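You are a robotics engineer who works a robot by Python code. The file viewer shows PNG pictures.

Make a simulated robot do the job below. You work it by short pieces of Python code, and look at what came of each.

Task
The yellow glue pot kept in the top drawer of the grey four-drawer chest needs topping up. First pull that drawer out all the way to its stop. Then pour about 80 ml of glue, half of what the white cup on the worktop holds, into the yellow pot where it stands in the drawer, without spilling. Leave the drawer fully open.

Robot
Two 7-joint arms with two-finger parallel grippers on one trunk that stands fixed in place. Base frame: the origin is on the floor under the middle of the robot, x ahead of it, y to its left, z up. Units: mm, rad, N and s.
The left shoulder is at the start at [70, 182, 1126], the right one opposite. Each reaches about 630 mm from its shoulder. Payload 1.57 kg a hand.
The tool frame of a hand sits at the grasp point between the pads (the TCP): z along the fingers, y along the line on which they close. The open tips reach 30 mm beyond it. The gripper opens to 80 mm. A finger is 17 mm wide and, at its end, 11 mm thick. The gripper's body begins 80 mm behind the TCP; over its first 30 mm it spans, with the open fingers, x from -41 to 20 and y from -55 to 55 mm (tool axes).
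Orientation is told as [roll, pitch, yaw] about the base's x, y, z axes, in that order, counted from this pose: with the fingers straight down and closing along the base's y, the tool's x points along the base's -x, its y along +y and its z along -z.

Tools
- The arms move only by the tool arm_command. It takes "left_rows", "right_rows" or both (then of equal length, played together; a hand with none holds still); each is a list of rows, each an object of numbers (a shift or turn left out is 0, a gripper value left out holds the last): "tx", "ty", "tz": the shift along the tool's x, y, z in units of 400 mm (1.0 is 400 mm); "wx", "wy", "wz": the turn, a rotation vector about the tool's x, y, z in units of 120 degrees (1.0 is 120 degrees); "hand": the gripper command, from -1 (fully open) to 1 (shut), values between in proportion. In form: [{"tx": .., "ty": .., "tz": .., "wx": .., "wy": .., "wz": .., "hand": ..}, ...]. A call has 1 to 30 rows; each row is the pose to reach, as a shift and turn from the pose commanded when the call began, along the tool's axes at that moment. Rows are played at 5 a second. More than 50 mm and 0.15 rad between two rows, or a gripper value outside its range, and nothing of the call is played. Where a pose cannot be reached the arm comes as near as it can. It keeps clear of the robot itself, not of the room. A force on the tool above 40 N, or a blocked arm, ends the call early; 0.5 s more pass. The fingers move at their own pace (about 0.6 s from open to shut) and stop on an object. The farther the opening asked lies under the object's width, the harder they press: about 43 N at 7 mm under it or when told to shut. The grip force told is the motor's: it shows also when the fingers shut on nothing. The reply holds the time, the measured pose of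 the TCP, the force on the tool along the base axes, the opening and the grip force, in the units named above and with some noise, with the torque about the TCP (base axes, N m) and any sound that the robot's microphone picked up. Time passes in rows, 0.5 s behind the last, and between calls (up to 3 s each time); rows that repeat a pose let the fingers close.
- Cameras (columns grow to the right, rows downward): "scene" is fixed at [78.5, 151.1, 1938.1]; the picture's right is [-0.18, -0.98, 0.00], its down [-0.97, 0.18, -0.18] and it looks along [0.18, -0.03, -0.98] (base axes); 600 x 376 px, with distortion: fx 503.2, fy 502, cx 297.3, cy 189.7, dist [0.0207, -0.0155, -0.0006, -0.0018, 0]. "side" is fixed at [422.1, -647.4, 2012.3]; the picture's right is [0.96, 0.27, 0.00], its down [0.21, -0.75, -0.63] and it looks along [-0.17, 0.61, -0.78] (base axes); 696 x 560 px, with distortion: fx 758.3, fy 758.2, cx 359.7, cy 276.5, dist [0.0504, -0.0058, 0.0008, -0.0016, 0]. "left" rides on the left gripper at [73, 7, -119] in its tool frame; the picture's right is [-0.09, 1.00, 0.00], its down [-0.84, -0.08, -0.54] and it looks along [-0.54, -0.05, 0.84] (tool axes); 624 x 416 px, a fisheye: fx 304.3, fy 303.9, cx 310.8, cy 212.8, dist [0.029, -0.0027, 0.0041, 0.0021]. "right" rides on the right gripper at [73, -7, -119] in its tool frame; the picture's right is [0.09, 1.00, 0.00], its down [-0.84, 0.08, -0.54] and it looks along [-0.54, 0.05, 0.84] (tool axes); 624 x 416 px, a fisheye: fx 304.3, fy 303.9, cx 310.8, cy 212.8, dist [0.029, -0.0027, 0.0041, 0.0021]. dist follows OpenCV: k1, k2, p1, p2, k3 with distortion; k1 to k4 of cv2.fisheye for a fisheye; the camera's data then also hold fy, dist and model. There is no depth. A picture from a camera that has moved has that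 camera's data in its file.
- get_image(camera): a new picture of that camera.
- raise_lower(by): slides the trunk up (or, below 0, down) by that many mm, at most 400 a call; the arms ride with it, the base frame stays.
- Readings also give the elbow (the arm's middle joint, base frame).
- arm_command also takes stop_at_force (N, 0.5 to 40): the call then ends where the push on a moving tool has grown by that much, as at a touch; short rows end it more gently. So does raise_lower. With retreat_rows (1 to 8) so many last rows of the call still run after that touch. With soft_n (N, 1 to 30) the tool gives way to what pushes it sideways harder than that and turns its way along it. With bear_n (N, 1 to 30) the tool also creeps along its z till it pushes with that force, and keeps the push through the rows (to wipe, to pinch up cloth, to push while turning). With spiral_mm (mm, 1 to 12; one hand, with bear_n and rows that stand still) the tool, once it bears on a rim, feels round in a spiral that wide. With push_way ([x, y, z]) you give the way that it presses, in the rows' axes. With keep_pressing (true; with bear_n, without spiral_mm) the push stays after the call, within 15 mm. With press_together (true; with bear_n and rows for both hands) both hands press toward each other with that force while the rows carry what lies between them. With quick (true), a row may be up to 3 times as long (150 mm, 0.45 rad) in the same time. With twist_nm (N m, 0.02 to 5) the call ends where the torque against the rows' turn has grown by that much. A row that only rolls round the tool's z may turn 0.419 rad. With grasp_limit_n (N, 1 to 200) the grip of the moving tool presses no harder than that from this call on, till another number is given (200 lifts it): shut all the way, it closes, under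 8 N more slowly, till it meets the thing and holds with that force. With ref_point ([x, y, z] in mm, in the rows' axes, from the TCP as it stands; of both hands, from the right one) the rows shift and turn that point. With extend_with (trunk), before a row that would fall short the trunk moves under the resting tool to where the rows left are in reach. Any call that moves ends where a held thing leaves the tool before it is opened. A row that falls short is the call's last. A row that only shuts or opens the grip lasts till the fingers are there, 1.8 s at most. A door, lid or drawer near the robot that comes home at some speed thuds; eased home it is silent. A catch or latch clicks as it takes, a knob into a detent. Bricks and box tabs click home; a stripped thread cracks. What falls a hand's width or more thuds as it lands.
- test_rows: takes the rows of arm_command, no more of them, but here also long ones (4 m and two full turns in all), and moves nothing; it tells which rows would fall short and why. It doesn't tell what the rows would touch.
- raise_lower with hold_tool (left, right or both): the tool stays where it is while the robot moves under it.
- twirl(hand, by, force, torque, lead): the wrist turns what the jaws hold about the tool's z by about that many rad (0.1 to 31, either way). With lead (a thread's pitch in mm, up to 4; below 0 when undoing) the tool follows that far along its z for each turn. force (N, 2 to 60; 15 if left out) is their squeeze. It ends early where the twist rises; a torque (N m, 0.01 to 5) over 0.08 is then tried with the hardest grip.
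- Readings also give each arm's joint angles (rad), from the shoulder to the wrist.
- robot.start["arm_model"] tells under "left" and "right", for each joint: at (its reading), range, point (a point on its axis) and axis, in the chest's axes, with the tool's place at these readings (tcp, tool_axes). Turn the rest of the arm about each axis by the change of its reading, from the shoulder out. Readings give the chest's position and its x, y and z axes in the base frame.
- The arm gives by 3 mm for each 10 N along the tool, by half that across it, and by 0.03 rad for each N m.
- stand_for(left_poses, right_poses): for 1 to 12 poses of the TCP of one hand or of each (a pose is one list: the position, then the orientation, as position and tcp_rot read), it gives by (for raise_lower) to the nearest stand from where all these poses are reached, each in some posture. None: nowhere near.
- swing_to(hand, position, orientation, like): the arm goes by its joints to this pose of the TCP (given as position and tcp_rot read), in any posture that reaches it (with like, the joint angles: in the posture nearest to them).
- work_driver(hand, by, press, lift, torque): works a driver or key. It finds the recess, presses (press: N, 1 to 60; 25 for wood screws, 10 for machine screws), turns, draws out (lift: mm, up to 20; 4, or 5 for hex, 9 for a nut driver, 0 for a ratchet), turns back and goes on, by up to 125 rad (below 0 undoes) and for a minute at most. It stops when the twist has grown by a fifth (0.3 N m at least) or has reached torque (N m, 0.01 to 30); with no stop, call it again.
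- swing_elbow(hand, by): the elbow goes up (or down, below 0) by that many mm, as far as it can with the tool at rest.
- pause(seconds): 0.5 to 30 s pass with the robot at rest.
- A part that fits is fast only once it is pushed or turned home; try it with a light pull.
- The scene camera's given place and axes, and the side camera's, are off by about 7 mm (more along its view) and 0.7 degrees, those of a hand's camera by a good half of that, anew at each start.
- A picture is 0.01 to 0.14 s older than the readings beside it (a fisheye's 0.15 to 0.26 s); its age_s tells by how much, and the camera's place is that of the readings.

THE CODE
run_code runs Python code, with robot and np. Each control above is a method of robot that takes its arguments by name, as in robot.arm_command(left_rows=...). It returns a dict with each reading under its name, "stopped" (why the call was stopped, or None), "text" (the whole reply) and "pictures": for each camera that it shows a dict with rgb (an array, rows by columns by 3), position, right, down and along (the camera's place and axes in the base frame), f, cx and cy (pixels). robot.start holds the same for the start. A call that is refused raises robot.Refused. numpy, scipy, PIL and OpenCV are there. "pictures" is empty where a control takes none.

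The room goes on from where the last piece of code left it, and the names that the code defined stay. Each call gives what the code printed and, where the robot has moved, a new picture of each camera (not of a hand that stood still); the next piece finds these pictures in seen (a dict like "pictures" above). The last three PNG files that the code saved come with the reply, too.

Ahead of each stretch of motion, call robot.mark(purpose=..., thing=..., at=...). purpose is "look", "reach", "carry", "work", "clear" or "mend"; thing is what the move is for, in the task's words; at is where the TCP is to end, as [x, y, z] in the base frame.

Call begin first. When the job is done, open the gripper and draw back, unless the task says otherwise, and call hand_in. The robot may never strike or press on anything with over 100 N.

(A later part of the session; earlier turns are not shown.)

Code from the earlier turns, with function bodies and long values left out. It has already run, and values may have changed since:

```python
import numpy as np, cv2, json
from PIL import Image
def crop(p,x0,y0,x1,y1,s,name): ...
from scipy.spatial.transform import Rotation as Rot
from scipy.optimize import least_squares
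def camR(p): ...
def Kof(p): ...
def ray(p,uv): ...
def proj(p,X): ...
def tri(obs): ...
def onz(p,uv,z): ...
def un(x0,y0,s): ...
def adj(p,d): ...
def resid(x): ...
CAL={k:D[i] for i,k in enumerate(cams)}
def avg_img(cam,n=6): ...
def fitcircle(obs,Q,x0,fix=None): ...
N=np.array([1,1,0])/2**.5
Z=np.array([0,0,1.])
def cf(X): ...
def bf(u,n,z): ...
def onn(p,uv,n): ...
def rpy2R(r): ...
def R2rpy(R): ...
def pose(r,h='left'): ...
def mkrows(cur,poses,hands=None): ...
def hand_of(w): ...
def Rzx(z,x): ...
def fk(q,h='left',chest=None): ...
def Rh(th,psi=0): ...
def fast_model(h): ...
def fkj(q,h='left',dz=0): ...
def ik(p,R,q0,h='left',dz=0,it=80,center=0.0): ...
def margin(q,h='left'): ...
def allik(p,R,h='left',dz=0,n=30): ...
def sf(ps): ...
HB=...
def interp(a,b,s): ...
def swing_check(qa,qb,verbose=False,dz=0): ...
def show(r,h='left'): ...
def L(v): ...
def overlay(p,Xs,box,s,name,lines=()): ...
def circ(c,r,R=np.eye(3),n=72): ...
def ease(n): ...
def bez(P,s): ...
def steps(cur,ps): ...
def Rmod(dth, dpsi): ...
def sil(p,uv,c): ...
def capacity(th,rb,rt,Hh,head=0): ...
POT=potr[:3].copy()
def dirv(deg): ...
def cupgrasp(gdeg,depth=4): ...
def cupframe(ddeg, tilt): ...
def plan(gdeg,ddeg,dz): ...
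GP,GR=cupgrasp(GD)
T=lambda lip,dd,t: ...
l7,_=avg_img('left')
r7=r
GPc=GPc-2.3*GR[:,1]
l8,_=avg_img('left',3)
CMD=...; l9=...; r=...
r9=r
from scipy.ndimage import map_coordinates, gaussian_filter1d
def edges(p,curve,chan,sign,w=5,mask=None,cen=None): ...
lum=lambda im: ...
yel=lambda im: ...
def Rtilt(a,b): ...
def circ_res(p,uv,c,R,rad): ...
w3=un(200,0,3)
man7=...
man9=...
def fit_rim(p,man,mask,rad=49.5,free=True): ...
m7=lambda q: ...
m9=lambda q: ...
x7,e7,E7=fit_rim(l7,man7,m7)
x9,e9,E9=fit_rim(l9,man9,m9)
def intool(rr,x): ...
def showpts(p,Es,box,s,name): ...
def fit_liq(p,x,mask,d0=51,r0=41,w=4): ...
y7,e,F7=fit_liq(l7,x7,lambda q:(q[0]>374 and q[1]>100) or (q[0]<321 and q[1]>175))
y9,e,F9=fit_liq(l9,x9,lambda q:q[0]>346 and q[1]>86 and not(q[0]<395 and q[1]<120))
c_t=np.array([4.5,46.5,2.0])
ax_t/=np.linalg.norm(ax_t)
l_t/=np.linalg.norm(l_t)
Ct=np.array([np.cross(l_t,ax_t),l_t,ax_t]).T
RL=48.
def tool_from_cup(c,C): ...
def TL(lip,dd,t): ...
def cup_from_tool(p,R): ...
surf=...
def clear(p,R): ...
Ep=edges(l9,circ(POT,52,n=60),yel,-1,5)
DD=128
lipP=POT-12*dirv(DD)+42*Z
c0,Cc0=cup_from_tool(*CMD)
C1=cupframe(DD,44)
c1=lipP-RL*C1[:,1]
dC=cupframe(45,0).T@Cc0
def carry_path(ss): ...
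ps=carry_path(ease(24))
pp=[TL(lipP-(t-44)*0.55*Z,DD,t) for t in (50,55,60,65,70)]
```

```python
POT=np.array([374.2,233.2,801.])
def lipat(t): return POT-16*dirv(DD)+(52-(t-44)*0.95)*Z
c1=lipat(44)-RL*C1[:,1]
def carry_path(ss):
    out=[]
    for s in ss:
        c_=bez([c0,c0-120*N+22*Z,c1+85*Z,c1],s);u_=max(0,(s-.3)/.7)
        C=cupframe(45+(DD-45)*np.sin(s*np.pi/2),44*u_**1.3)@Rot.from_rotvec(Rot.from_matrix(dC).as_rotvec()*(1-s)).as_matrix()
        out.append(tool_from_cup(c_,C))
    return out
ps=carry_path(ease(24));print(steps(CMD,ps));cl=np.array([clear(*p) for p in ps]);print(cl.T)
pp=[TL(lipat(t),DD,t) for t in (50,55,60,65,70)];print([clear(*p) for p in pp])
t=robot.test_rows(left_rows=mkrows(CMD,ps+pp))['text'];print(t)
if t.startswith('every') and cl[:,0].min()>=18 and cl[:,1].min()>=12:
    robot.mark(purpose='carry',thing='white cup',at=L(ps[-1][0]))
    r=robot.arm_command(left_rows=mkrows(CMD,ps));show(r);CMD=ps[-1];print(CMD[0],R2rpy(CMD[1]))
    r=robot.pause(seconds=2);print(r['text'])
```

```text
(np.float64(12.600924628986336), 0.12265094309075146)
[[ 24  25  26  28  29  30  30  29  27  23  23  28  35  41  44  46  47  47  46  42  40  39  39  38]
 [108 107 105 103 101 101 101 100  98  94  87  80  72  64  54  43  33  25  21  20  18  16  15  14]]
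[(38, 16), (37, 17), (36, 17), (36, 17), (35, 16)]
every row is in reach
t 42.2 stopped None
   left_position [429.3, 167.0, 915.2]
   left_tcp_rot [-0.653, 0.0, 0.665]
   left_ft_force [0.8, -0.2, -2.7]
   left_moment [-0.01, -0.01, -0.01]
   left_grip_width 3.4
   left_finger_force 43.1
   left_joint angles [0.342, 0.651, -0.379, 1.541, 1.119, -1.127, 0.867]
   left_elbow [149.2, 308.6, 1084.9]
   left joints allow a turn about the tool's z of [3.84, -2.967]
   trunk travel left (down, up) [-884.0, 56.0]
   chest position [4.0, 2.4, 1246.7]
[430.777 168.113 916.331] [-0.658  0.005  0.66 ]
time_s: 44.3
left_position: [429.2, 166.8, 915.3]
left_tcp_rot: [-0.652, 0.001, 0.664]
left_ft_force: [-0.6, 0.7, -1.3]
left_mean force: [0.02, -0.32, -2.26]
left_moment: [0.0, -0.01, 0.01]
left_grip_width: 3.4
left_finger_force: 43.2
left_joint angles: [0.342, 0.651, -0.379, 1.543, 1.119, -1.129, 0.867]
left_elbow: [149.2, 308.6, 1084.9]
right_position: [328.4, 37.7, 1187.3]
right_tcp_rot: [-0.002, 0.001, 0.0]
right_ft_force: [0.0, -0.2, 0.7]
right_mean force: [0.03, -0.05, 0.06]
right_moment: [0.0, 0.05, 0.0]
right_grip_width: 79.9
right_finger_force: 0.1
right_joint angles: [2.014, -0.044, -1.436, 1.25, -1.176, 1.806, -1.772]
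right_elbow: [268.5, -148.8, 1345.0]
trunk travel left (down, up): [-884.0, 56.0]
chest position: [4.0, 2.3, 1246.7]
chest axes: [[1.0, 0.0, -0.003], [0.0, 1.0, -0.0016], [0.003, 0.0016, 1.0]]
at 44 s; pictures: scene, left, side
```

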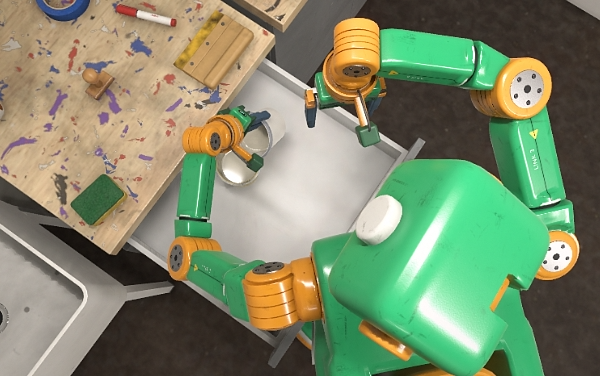

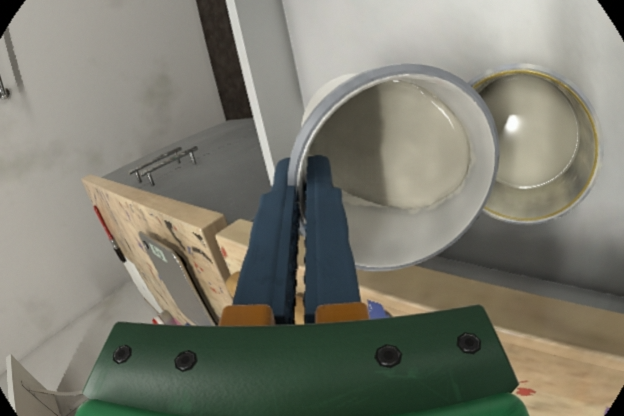

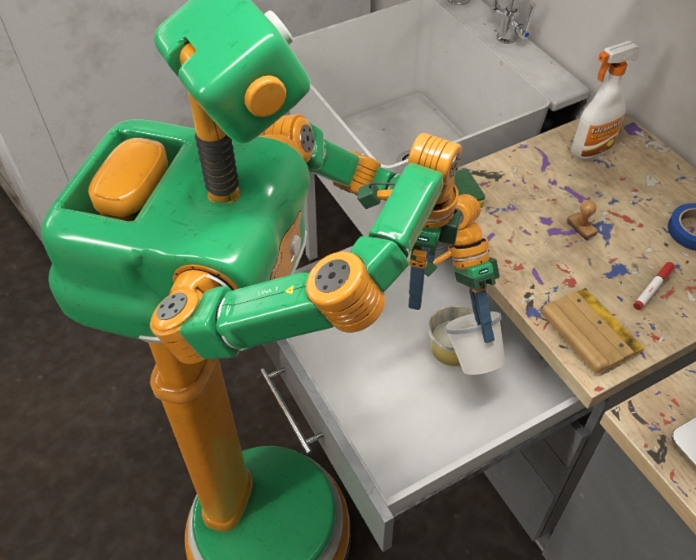

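```python
ra=robot.pause(seconds=4);print(ra['left_mean force'],ra['right_mean force'])
F0=(np.array(ra['left_mean force'])*4+np.array(r['left_mean force'])*2)/6;print('F0',F0)
def avg_img(cam,n=6):
    ps_=[robot.get_image(camera=cam)['pictures'][cam] for i in range(n)]
    p=dict(ps_[-1]);p['rgb']=np.mean([q['rgb'].astype(float) for q in ps_],0).round().astype(np.uint8)
    for k in('position','right','down','along'): p[k]=np.mean([q[k] for q in ps_],0)
    return adj(p,CAL[cam]),None
l10,_=avg_img('left');rt10,_=avg_img('right');r10=ra
def cup_in(p,rr,mask=m9):
    c_,C=cup_from_tool(*pose(rr));x=np.zeros(5)
    Cx=lambda x:C@Rot.from_rotvec([x[3],x[4],0]).as_matrix()
    f=lambda x,uv:circ_res(p,uv,c_+x[:3],Cx(x),49.5)
    x=least_squares(f,x,args=(E9,)).x
    for it in range(2):
        E=edges(p,circ(c_+x[:3],49.5,Cx(x),120),lum,-1,2.0,mask)
        s=least_squares(f,x,args=(E,),loss='soft_l1',f_scale=.15);x=s.x
    return c_+x[:3],Cx(x),E,np.std(s.fun),x
c10,C10,E10,e,x=cup_in(l10,ra);print('cup',c10,'tilt',np.degrees(np.arccos(C10[2,2])),e,x)
lip=c10+48*C10[:,1];print('lip',lip)
manp=np.array([(520,71),(560,83),(590,115),(597,150),(585,190),(555,213),(520,220),(490,210),(485,82)])
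def ridge(p,curve,chan,w,mask):
    uv=proj(p,curve);img=chan(p['rgb'].astype(float));out=[];cen=uv.mean(0)
    for q in uv:
        if not mask(q): continue
        n=(q-cen)/np.linalg.norm(q-cen);s=np.arange(-w,w+.01,.1)
        v=gaussian_filter1d(map_coordinates(img,[q[1]+s*n[1],q[0]+s*n[0]],order=3),4);i=np.argmax(v)
        if 2<i<len(s)-3: out.append(q+s[i]*n)
    return np.array(out)
def outside_cup(p,c_,C,m=56):
    poly=proj(p,circ(c_,m,C,60)).astype(np.float32)
    return lambda q:cv2.pointPolygonTest(poly,(float(q[0]),float(q[1])),False)<0 and q[0]<616
pr=fitcircle({'l':manp},{'l':l10},[*POT,50],{2:801})[0]
mk=outside_cup(l10,c10,C10)
Er=ridge(l10,circ(pr[:3],pr[3],n=90),lambda im:im[...,0]-im[...,2],4,mk)
pr,e=fitcircle({'l':Er},{'l':l10},pr,{2:801});print('pot rim',pr,e,'lip - pot',lip-pr[:3])
showpts(l10,[E10,Er],(280,40,624,290),3,'a.png')
crop(l10,460,55,610,235,6,'b.png')
crop(rt10,340,60,480,190,7,'c.png')
```

```text
[-0.16, 0.06, -2.16] [-0.11, -0.02, 0.0]
F0 [-0.1   -0.067 -2.193]
cup [403.776 190.354 886.211] tilt 43.48773295954749 0.09577157138208574 [ 0.174 -1.807  0.711  0.003 -0.002]
lip [382.312 217.779 853.178]
pot rim [374.669 229.934 801.     50.159] 0.06938174342944718 lip - pot [  7.643 -12.155  52.178]
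at 52 s; pictures: scene, side, a.png, b.png, c.png
```

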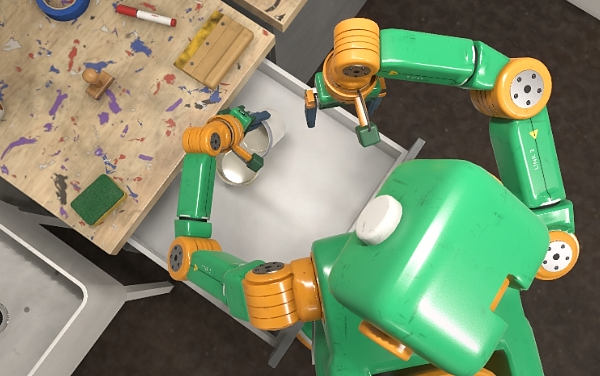

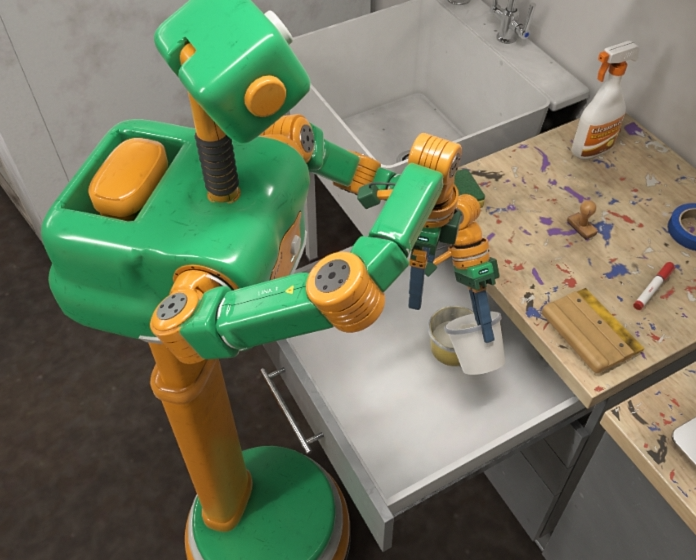

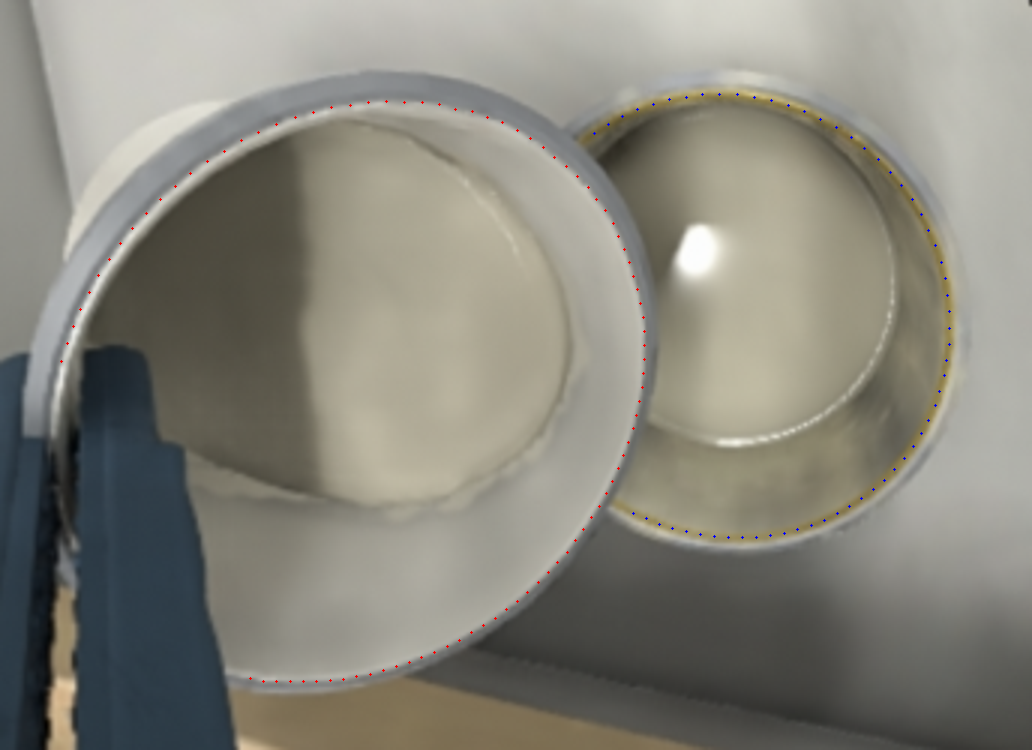

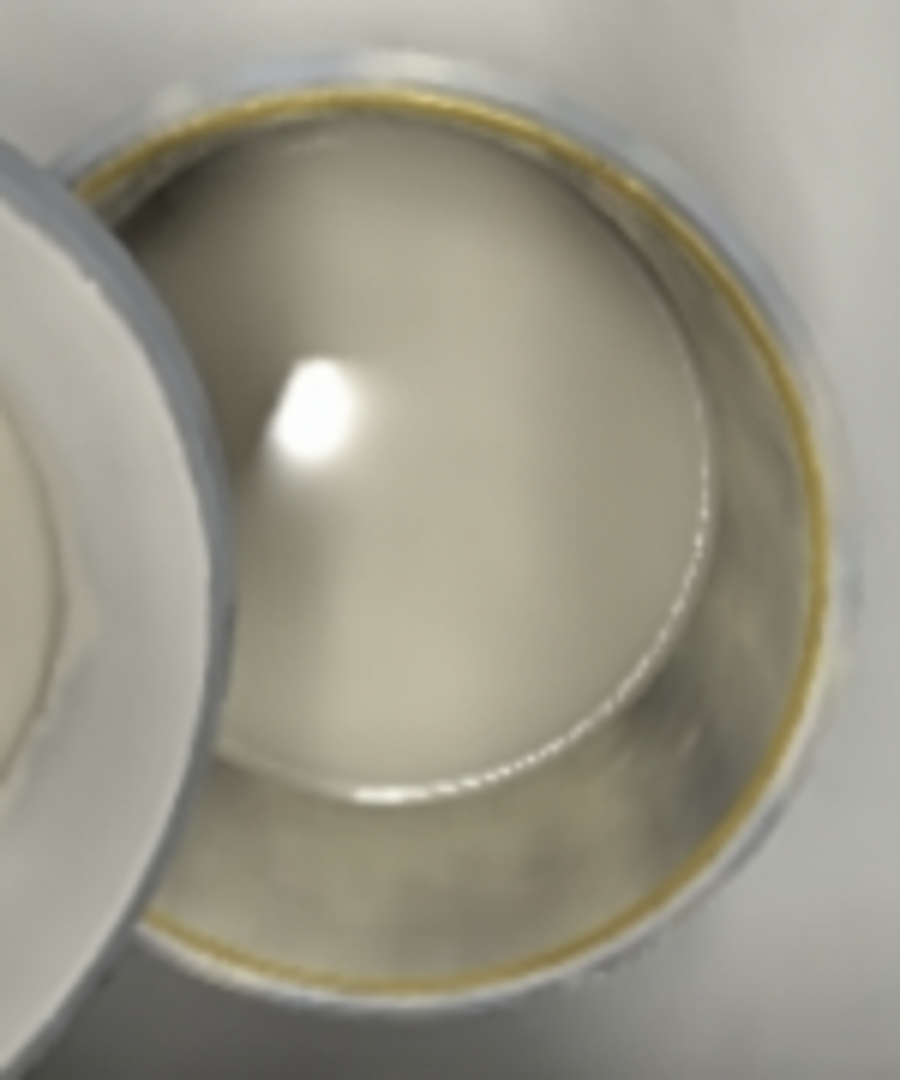

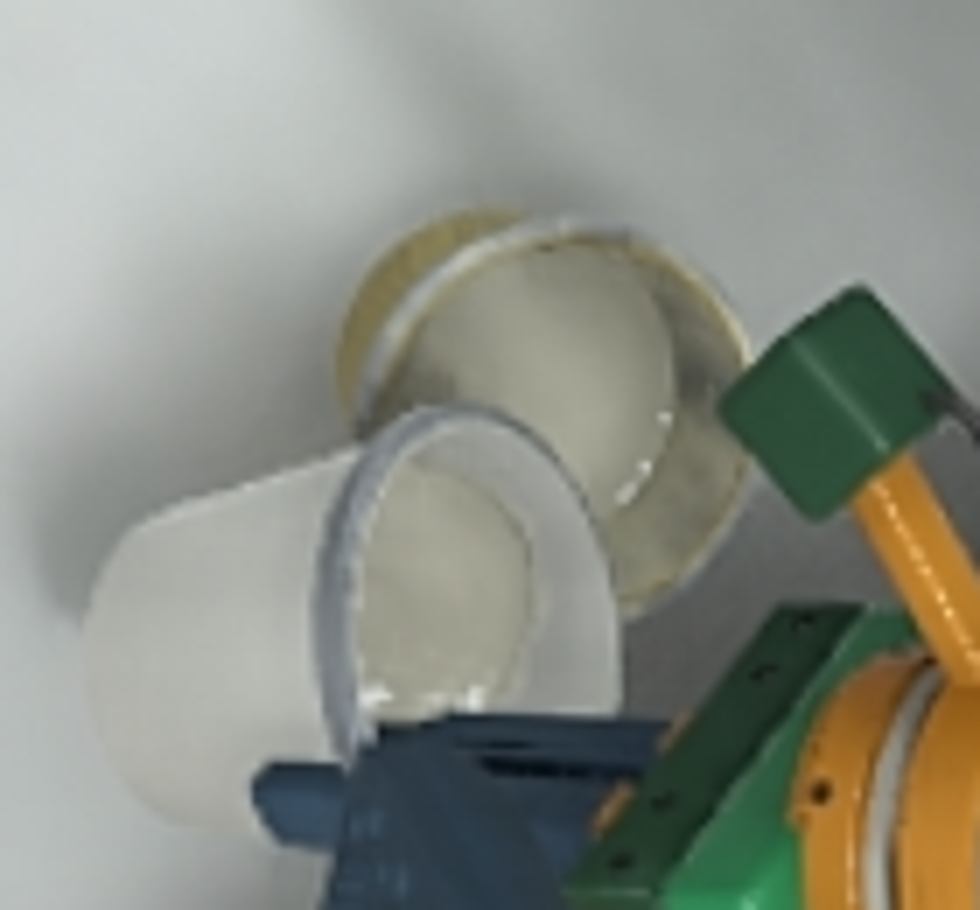

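```python
w6=un(460,55,6)
ml=np.array([w6(*q) for q in [(400,806),(520,778),(620,712),(690,600),(712,470),(690,340),(620,225),(520,150),(290,785),(225,750)]])
print('pot level before',fitcircle({'l':ml},{'l':l10},[*pr[:2],763,44],{0:pr[0],1:pr[1]}))
def tilt_to(t0,t1,n):
    global CMD
    ps=[TL(lipat(t0+(t1-t0)*s),DD,t0+(t1-t0)*s) for s in np.sin(np.arange(1,n+1)/n*np.pi/2)]
    rows=mkrows(CMD,ps);t=robot.test_rows(left_rows=rows)['text'];assert t.startswith('every'),t
    r=robot.arm_command(left_rows=rows);CMD=ps[-1];return r
robot.mark(purpose='work',thing='pour glue from the white cup into the yellow pot',at=L(TL(lipat(62),DD,62)[0]))
r=tilt_to(44,58,15);show(r)
la,_=avg_img('left',1);crop(la,280,40,624,290,3,'a.png')
r=robot.pause(seconds=2);print(r['left_mean force'],r['time_s'])
l11,_=avg_img('left',4);rt11,_=avg_img('right',2)
crop(l11,280,40,624,290,3,'b.png');crop(rt11,340,60,480,190,7,'c.png')
c11,C11,E11,e,x=cup_in(l11,r);print('cup',c11,'tilt',np.degrees(np.arccos(C11[2,2])),e,x)
```

```text
pot level before (array([374.671, 229.931, 760.798,  44.701]), np.float64(0.45791912606869883))
t 55.5 stopped None
   left_position [418.3, 180.3, 918.6]
   left_tcp_rot [-0.901, -0.003, 0.66]
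   left_ft_force [0.8, -0.3, -2.1]
   left_moment [0.01, 0.01, -0.01]
   left_grip_width 3.4
   left_finger_force 42.8
   left_joint angles [0.12, 0.672, -0.185, 1.504, 1.442, -0.962, 0.496]
   left_elbow [112.3, 314.9, 1076.7]
   left joints allow a turn about the tool's z of [3.491, -4.189]
   trunk travel left (down, up) [-884.0, 56.0]
   chest position [3.7, 2.4, 1246.7]
[0.15, 0.16, -2.09] 57.9
cup [396.396 197.04  881.556] tilt 57.51724872628801 0.29665198117577324 [-1.57  -2.115  0.66   0.007 -0.002]
at 58 s; pictures: scene, left, side, a.png, b.png, c.png
```

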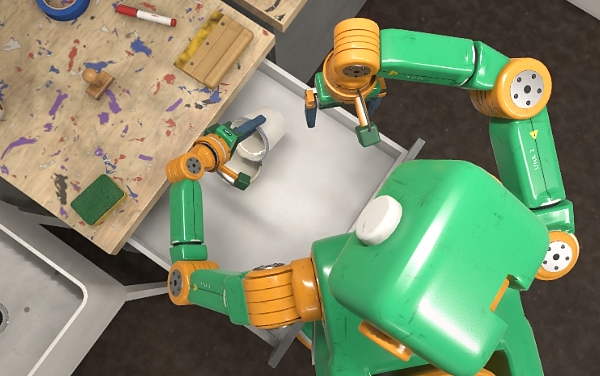

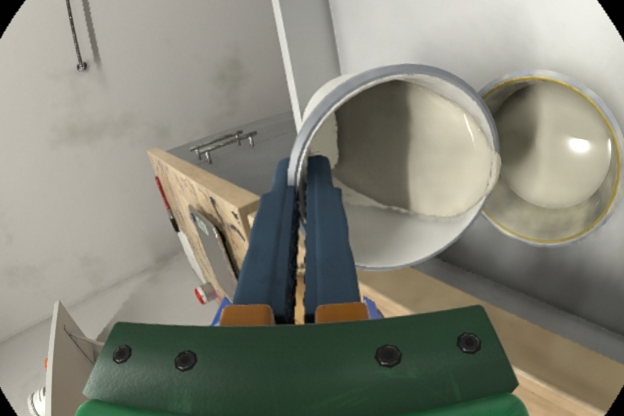

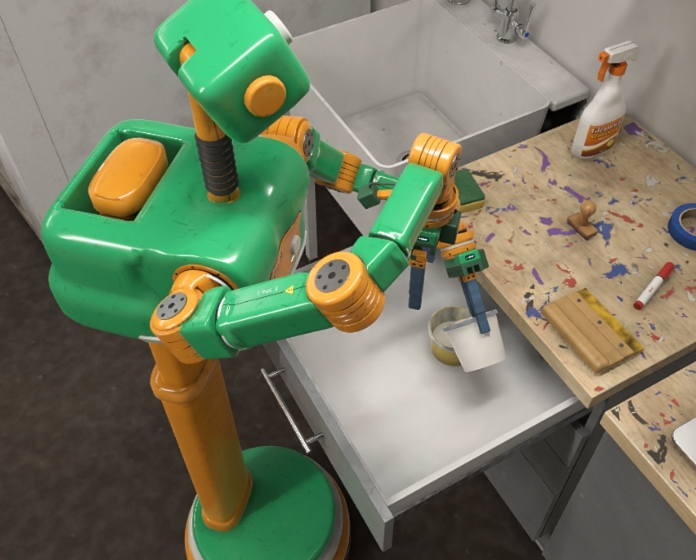

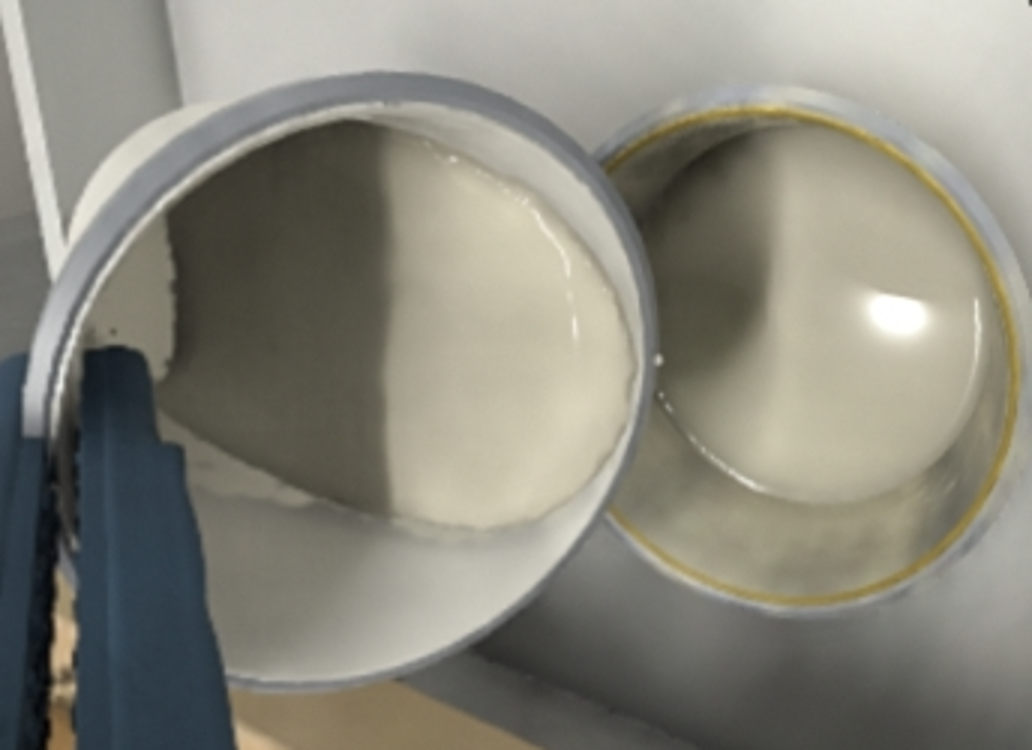

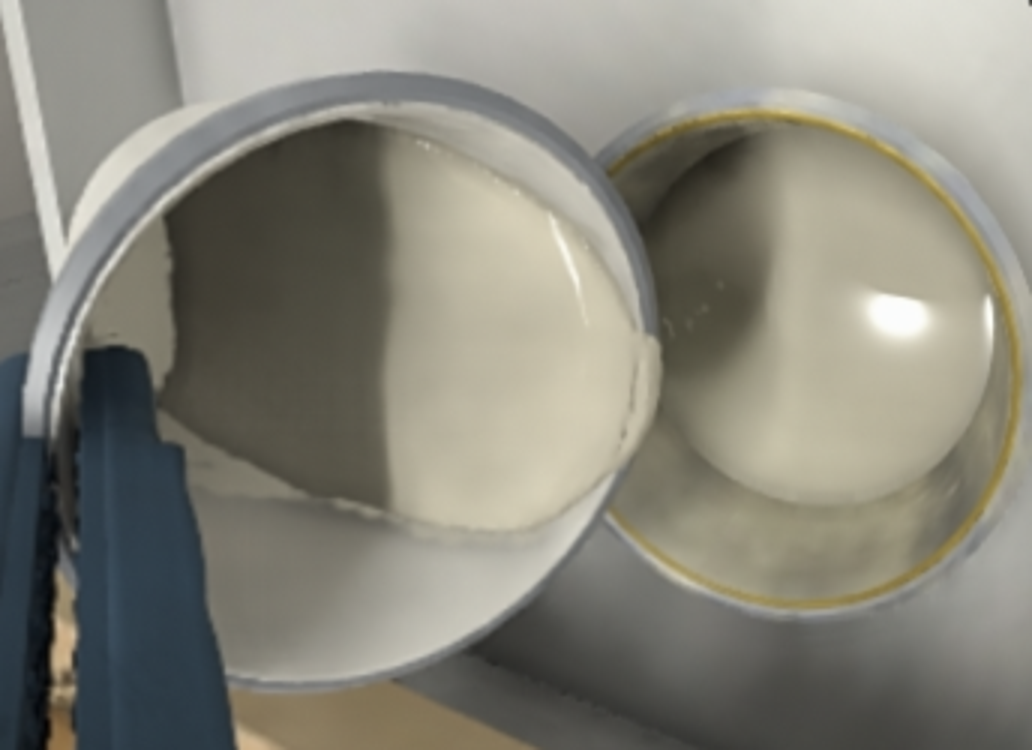

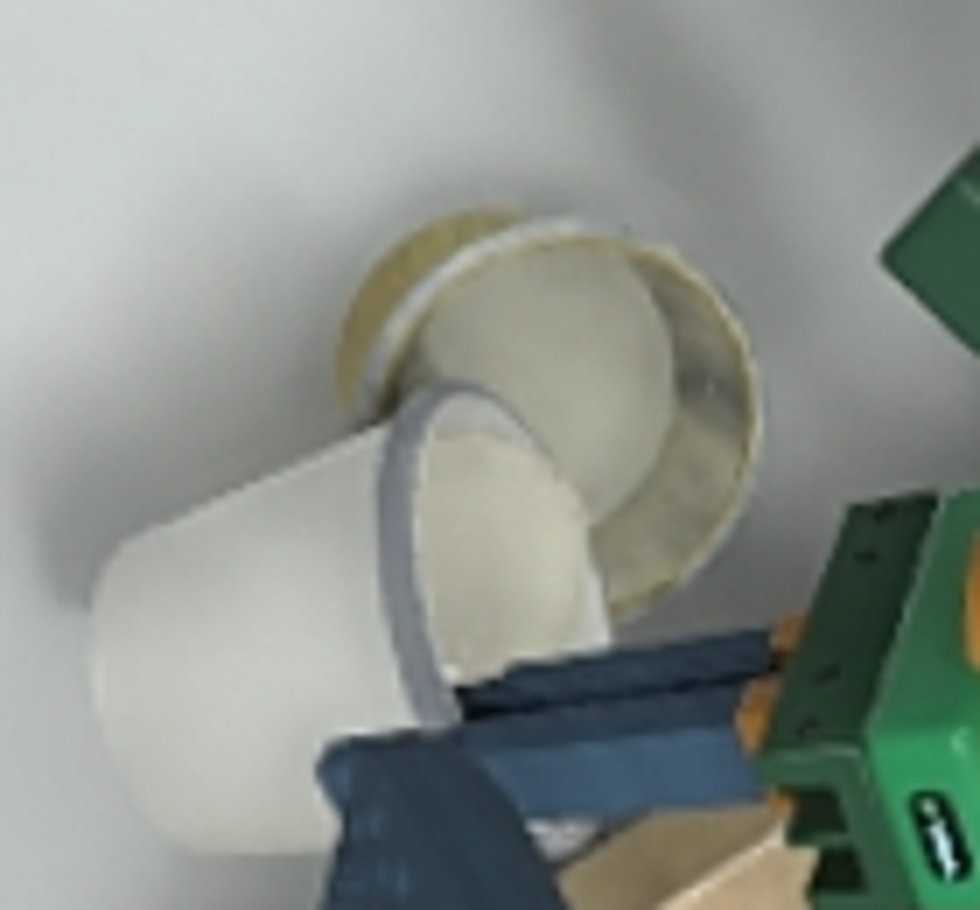

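```python
r11=r
l12,_=avg_img('left',2);sd12,_=avg_img('side',2);sc12,_=avg_img('scene',2)
im=Image.new('RGB',(1400,700))
im.paste(Image.fromarray(sd12['rgb']).crop((415,290,515,390)).resize((700,700),Image.BICUBIC),(0,0))
im.paste(Image.fromarray(sc12['rgb']).crop((200,100,300,200)).resize((700,700),Image.BICUBIC),(700,0));im.save('a.png')
RB,RT,HH=38.0,47.3,87.
def vol(C,h):  # h: level above the inner lip
    return capacity(np.arccos(C[2,2]),RB,RT,HH,h)
def wall_hit(p,uv,c_,C):
    d=C.T@ray(p,uv);o=C.T@(p['position']-c_);k=(RT-RB)/HH
    A=d[0]**2+d[1]**2-(k*d[2])**2;B=2*(o[0]*d[0]+o[1]*d[1]-k*d[2]*(RT+k*o[2]));Cc=o[0]**2+o[1]**2-(RT+k*o[2])**2
    t=(-B+np.sqrt(B*B-4*A*Cc))/(2*A);tb=(-HH-o[2])/d[2]
    X=c_+C@(o+min(t,tb)*d);return X,tb<t
def levels(p,uvs,c_,C):
    zl=c_[2]-RT*np.sqrt(1-C[2,2]**2);out=[]
    for uv in uvs:
        X,bt=wall_hit(p,uv,c_,C);out.append((round(X[2]-zl,1),round(vol(C,X[2]-zl)),'B' if bt else 'w'))
    return [(float(a),b_,c__) for a,b_,c__ in out]
k3=un(280,40,3)
print('44',levels(l10,[k3(*q) for q in [(200,455),(260,480),(320,497),(400,505),(480,482),(540,430),(568,350),(540,250),(470,175),(400,135)]],c10,C10))
mlip=lambda q:m9(q) and not(q[0]>480 and 135<q[1]<210)
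ca,Ca,_,e,x=cup_in(la,r11,mlip);c11,C11,_,e,x=cup_in(l11,r11,mlip);print(np.degrees(np.arccos(Ca[2,2])),np.degrees(np.arccos(C11[2,2])),e)
print('58a',levels(la,[k3(*q) for q in [(168,230),(176,290),(176,350),(200,430),(260,467),(330,500),(400,522),(480,527),(560,505)]],ca,Ca))
print('58b',levels(l11,[k3(*q) for q in [(166,230),(173,290),(176,350),(200,432),(260,470),(330,498),(400,517),(480,528),(560,515)]],c11,C11))
crop(l12,280,40,624,290,3,'b.png')
```

```text
44 [(-6.4, 177, 'w'), (-8.2, 163, 'w'), (-8.4, 162, 'w'), (-8.1, 164, 'w'), (-9.6, 154, 'w'), (-10.9, 144, 'w'), (-11.3, 141, 'w'), (-11.4, 141, 'w'), (-11.3, 142, 'w'), (-10.3, 148, 'w')]
57.62212844242649 57.64431732289879 0.12189377339286771
58a [(6.6, 161, 'B'), (5.9, 156, 'B'), (6.8, 163, 'B'), (7.7, 170, 'w'), (6.9, 164, 'w'), (6.6, 161, 'w'), (6.2, 158, 'w'), (4.6, 146, 'w'), (2.6, 131, 'w')]
58b [(7.0, 164, 'B'), (6.5, 160, 'B'), (6.8, 163, 'B'), (8.4, 175, 'w'), (7.8, 170, 'w'), (6.1, 157, 'w'), (5.2, 150, 'w'), (4.8, 147, 'w'), (3.8, 140, 'w')]
at 62 s; pictures: a.png, b.png
```

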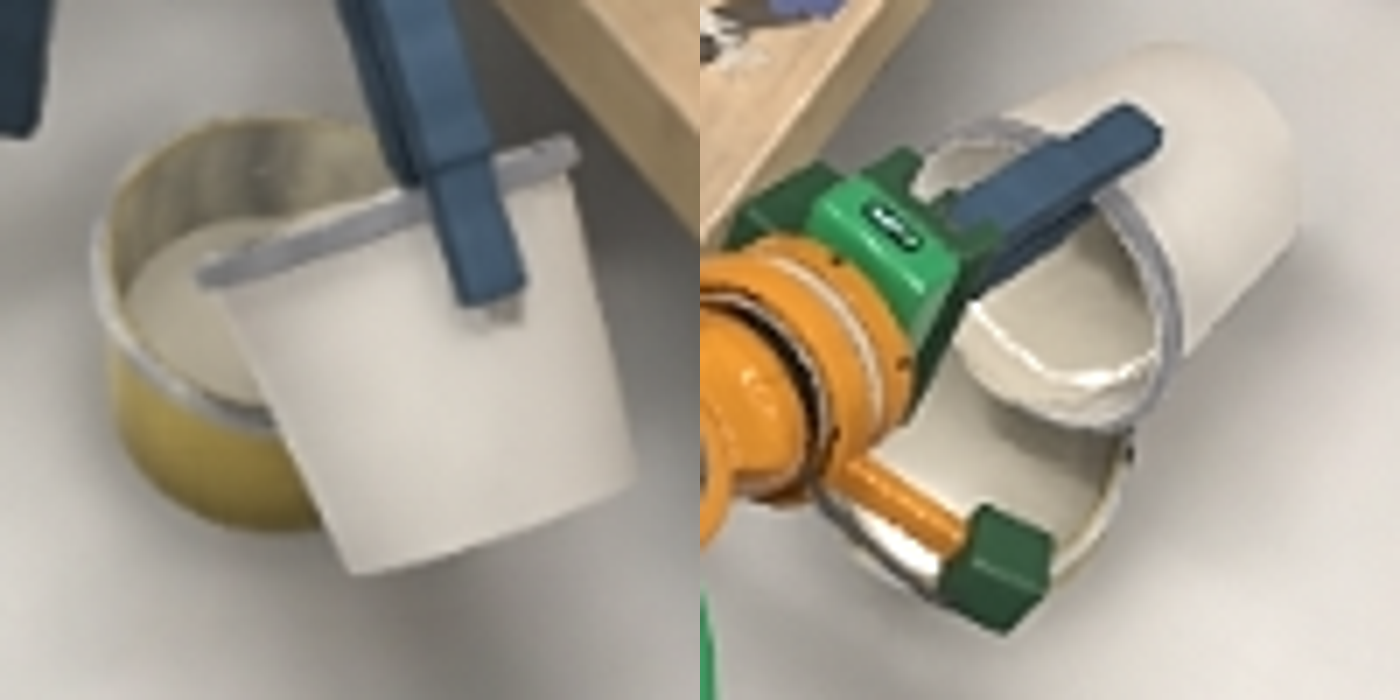

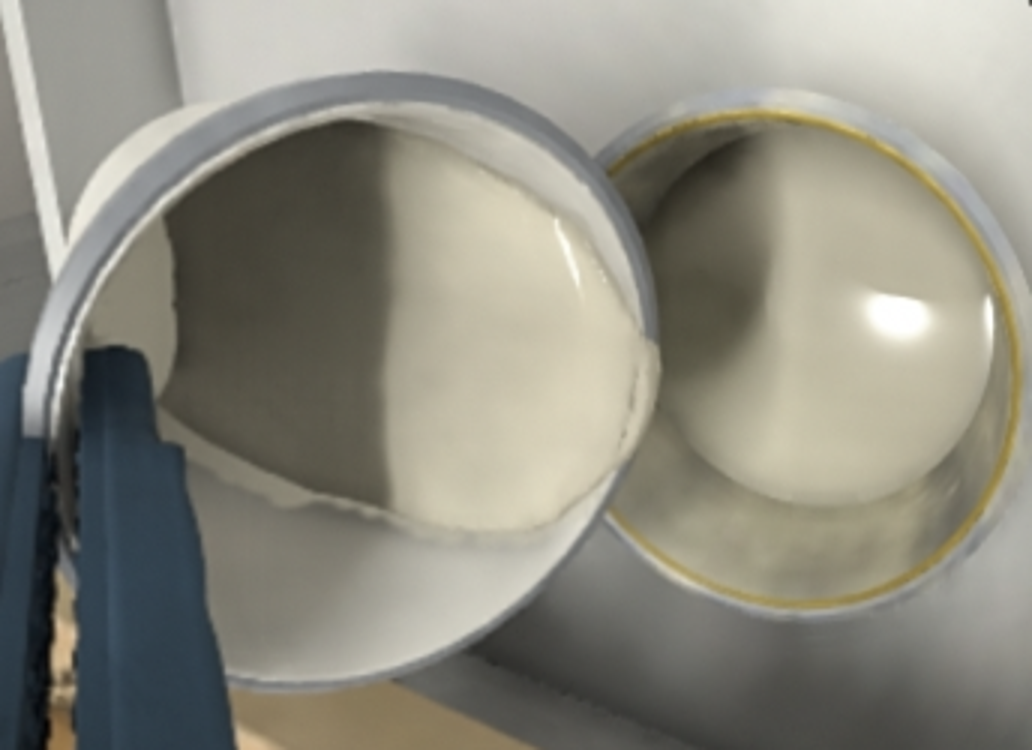

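```python
for t in (64,66,67,68,69,70,72): print(t,[round(capacity(np.radians(t-.4),RB,RT,HH,h)) for h in(0,4,5,6,7)],clear(*TL(lipat(t),DD,t)))
r=tilt_to(58,67,10);show(r)
la,_=avg_img('left',1);crop(la,280,40,624,290,3,'a.png')
r=robot.pause(seconds=3);print(r['left_mean force'],r['time_s']);r13=r
l13,_=avg_img('left',2);rt13,_=avg_img('right',2)
crop(l13,280,40,624,290,3,'b.png');crop(rt13,340,60,480,190,7,'c.png')
```

```text
64 [75, 100, 107, 114, 121] (36, 17)
66 [63, 88, 94, 101, 108] (36, 17)
67 [58, 82, 88, 95, 101] (36, 16)
68 [53, 76, 82, 89, 95] (36, 16)
69 [48, 70, 77, 83, 89] (36, 16)
70 [43, 65, 71, 77, 83] (35, 16)
72 [34, 55, 61, 66, 72] (35, 16)
t 63.7 stopped None
   left_position [409.6, 189.6, 917.3]
   left_tcp_rot [-1.063, 0.004, 0.66]
   left_ft_force [-0.6, -0.3, -2.8]
   left_moment [0.02, 0.0, -0.01]
   left_grip_width 3.4
   left_finger_force 43.4
   left_joint angles [0.045, 0.613, -0.054, 1.368, 1.682, -0.988, 0.162]
   left_elbow [97.2, 308.1, 1065.9]
   left joints allow a turn about the tool's z of [3.142, -3.316]
   trunk travel left (down, up) [-884.0, 56.0]
   chest position [3.5, 2.4, 1246.7]
[0.01, -0.05, -2.01] 67.0
at 67 s; pictures: scene, left, side, a.png, b.png, c.png
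```

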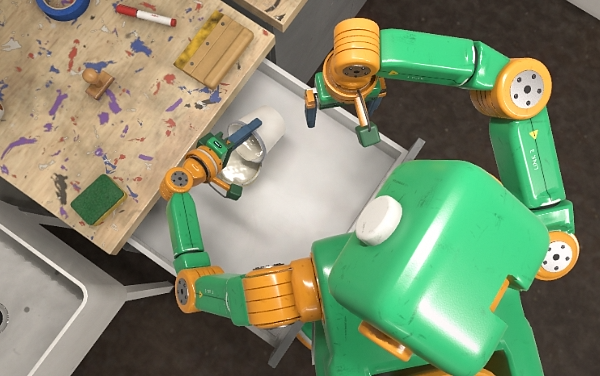

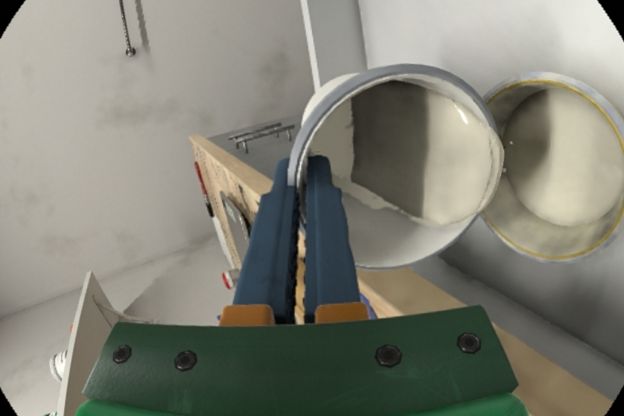

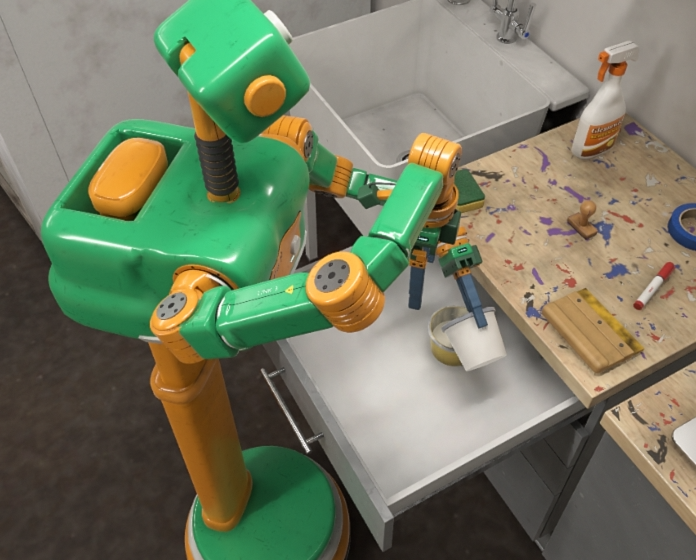

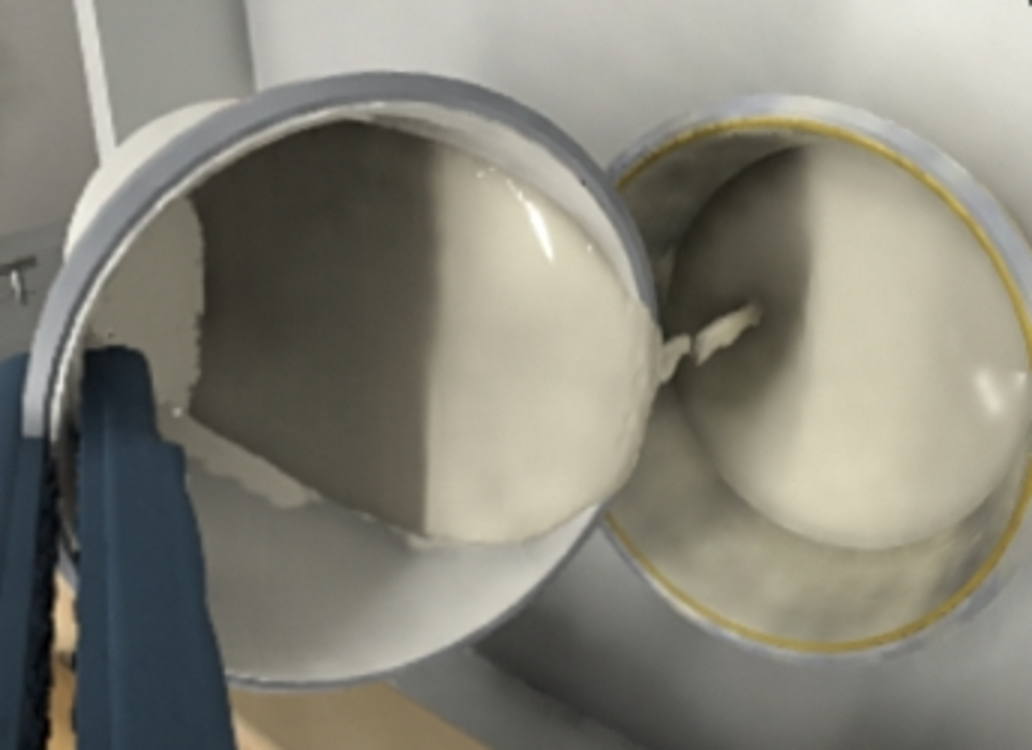

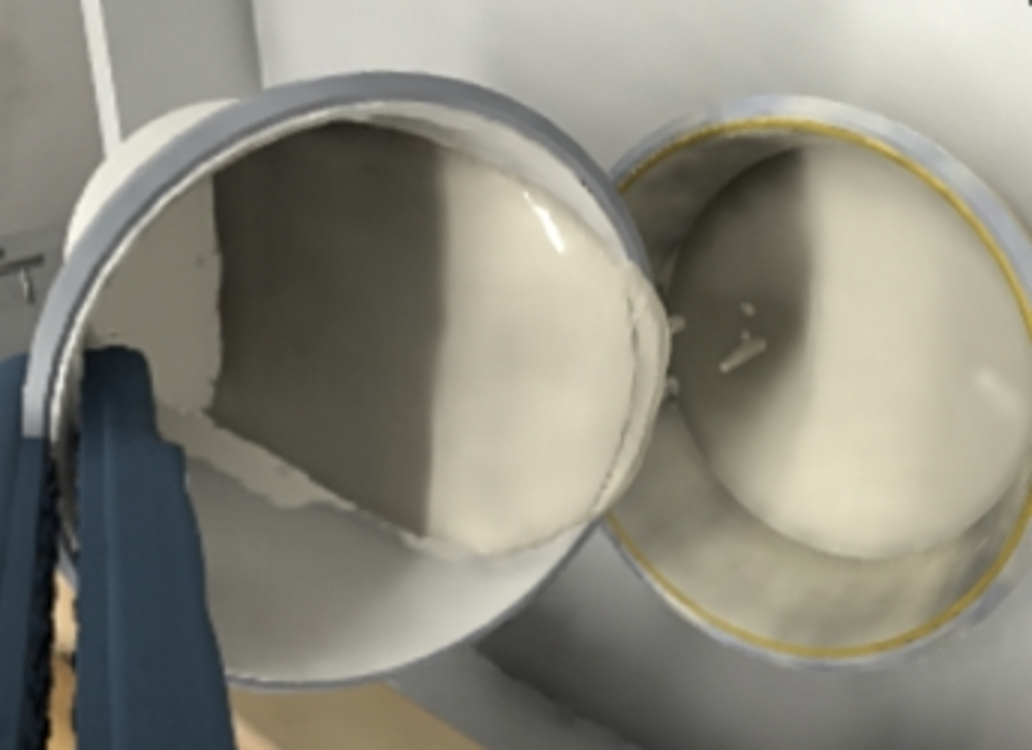

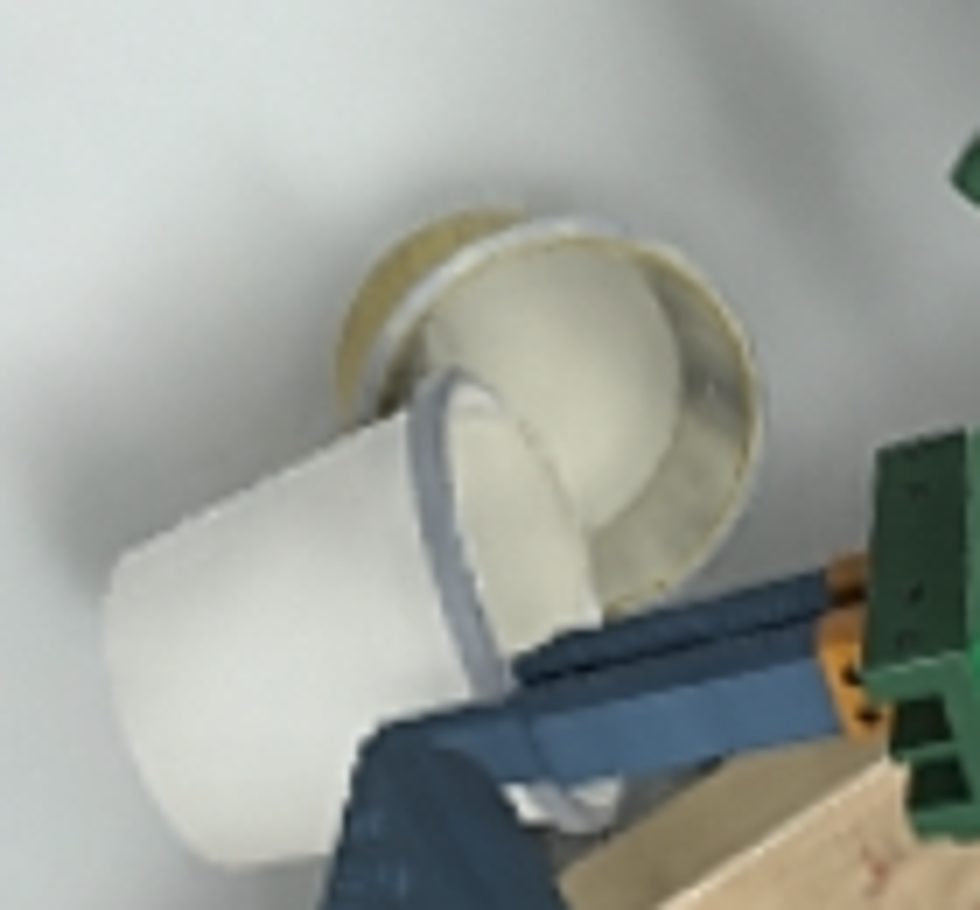

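```python
mlip=lambda q:m9(q) and not(q[0]>465 and 115<q[1]<228)
def bottom_line(p):
    g=cv2.GaussianBlur(p['rgb'].astype(float).mean(-1),(0,0),0.8);out=[]
    for y in range(116,166,4):
        row=np.log(g[y]);d=-np.gradient(row);x0=333;i=x0+np.argmax(d[x0:400])
        out.append((i+0.5*(d[i-1]-d[i+1])/(d[i-1]-2*d[i]+d[i+1]),y))
    return np.array(out)
def gauge(p,rr):
    c_,C,_,e,x=cup_in(p,rr,mlip);B=bottom_line(p);lv=levels(p,B,c_,C)
    return dict(tilt=round(float(np.degrees(np.arccos(C[2,2]))),1),head=float(np.median([l[0] for l in lv])),V=float(np.median([l[1] for l in lv]))),B,c_,C
l14,_=avg_img('left',2);rt14,_=avg_img('right',3)
for nm,p,rr in [('58',l11,r11),('58 later',l12,r11),('67a',la,r13),('67b',l13,r13),('67c',l14,r13)]:
    g_,B,c_,C=gauge(p,rr);print(nm,g_)
g_,B,c_,C=gauge(l13,r13)
print(levels(l13,[k3(*q) for q in [(240,438),(300,475),(360,510),(420,535),(480,552)]],c_,C))
def pot_rim(p,mask,w=5):
    x=np.array([374,231,801,50.2])
    for w_ in (w,2.5):
        Er=ridge(p,circ(x[:3],x[3],n=120),lambda im:im[...,0]-im[...,2],w_,mask)
        s=least_squares(lambda y:np.r_[circ_res(p,Er,y,np.eye(3),50.2)],x[:3],loss='soft_l1',f_scale=.2);x[:3]=s.x
    return x[:3],np.std(s.fun)
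def unwrap(p,c_,rt=49.0,k=0.095):
    az=np.radians(np.arange(-90,270,0.5));dep=np.arange(0,50,0.2)
    A,Dp=np.meshgrid(az,dep);rr=rt-k*Dp
    X=np.stack([c_[0]+rr*np.cos(A),c_[1]+rr*np.sin(A),c_[2]-Dp],-1).reshape(-1,3)
    uv=proj(p,X).reshape(*A.shape,2).astype(np.float32)
    im=cv2.remap(p['rgb'],uv[...,0],uv[...,1],cv2.INTER_CUBIC)
    return im
def sheet(ims,name):
    out=[]
    for im in ims:
        im=np.clip((im.astype(float)-60)*1.6,0,255).astype(np.uint8)
        for d in range(0,50,5):
            im[d*5,::12]=(255,0,0);cv2.putText(im,str(d),(2,d*5+4),0,0.35,(255,0,0))
        out.append(im)
    Image.fromarray(np.vstack(out)).save(name)
ims=[]
for p,rr in [(l10,r10),(l12,r11),(l13,r13),(l14,r13)]:
    c_,C,_,e,x=cup_in(p,rr,mlip);pc_,e=pot_rim(p,outside_cup(p,c_,C),8);print(pc_,e);ims.append(unwrap(p,pc_))
sheet(ims,'a.png')
showpts(l14,[bottom_line(l14)],(280,40,624,290),3,'b.png')
```

```text
58 {'tilt': 57.7, 'head': 6.8, 'V': 162.0}
58 later {'tilt': 57.7, 'head': 6.4, 'V': 159.0}
67a {'tilt': 67.1, 'head': 17.3, 'V': 172.0}
67b {'tilt': 67.1, 'head': 13.8, 'V': 146.0}
67c {'tilt': 67.1, 'head': 13.0, 'V': 140.0}
[(15.8, 161, 'w'), (14.5, 151, 'w'), (14.3, 150, 'w'), (13.2, 142, 'w'), (11.8, 132, 'w')]
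[374.717 229.942 800.888] 0.07986820157193414
[373.451 230.267 801.62 ] 0.0688243435550562
[374.448 228.888 801.592] 0.0797881153086768
[374.453 228.895 801.574] 0.08070086266065933
at 71 s; pictures: a.png, b.png
```

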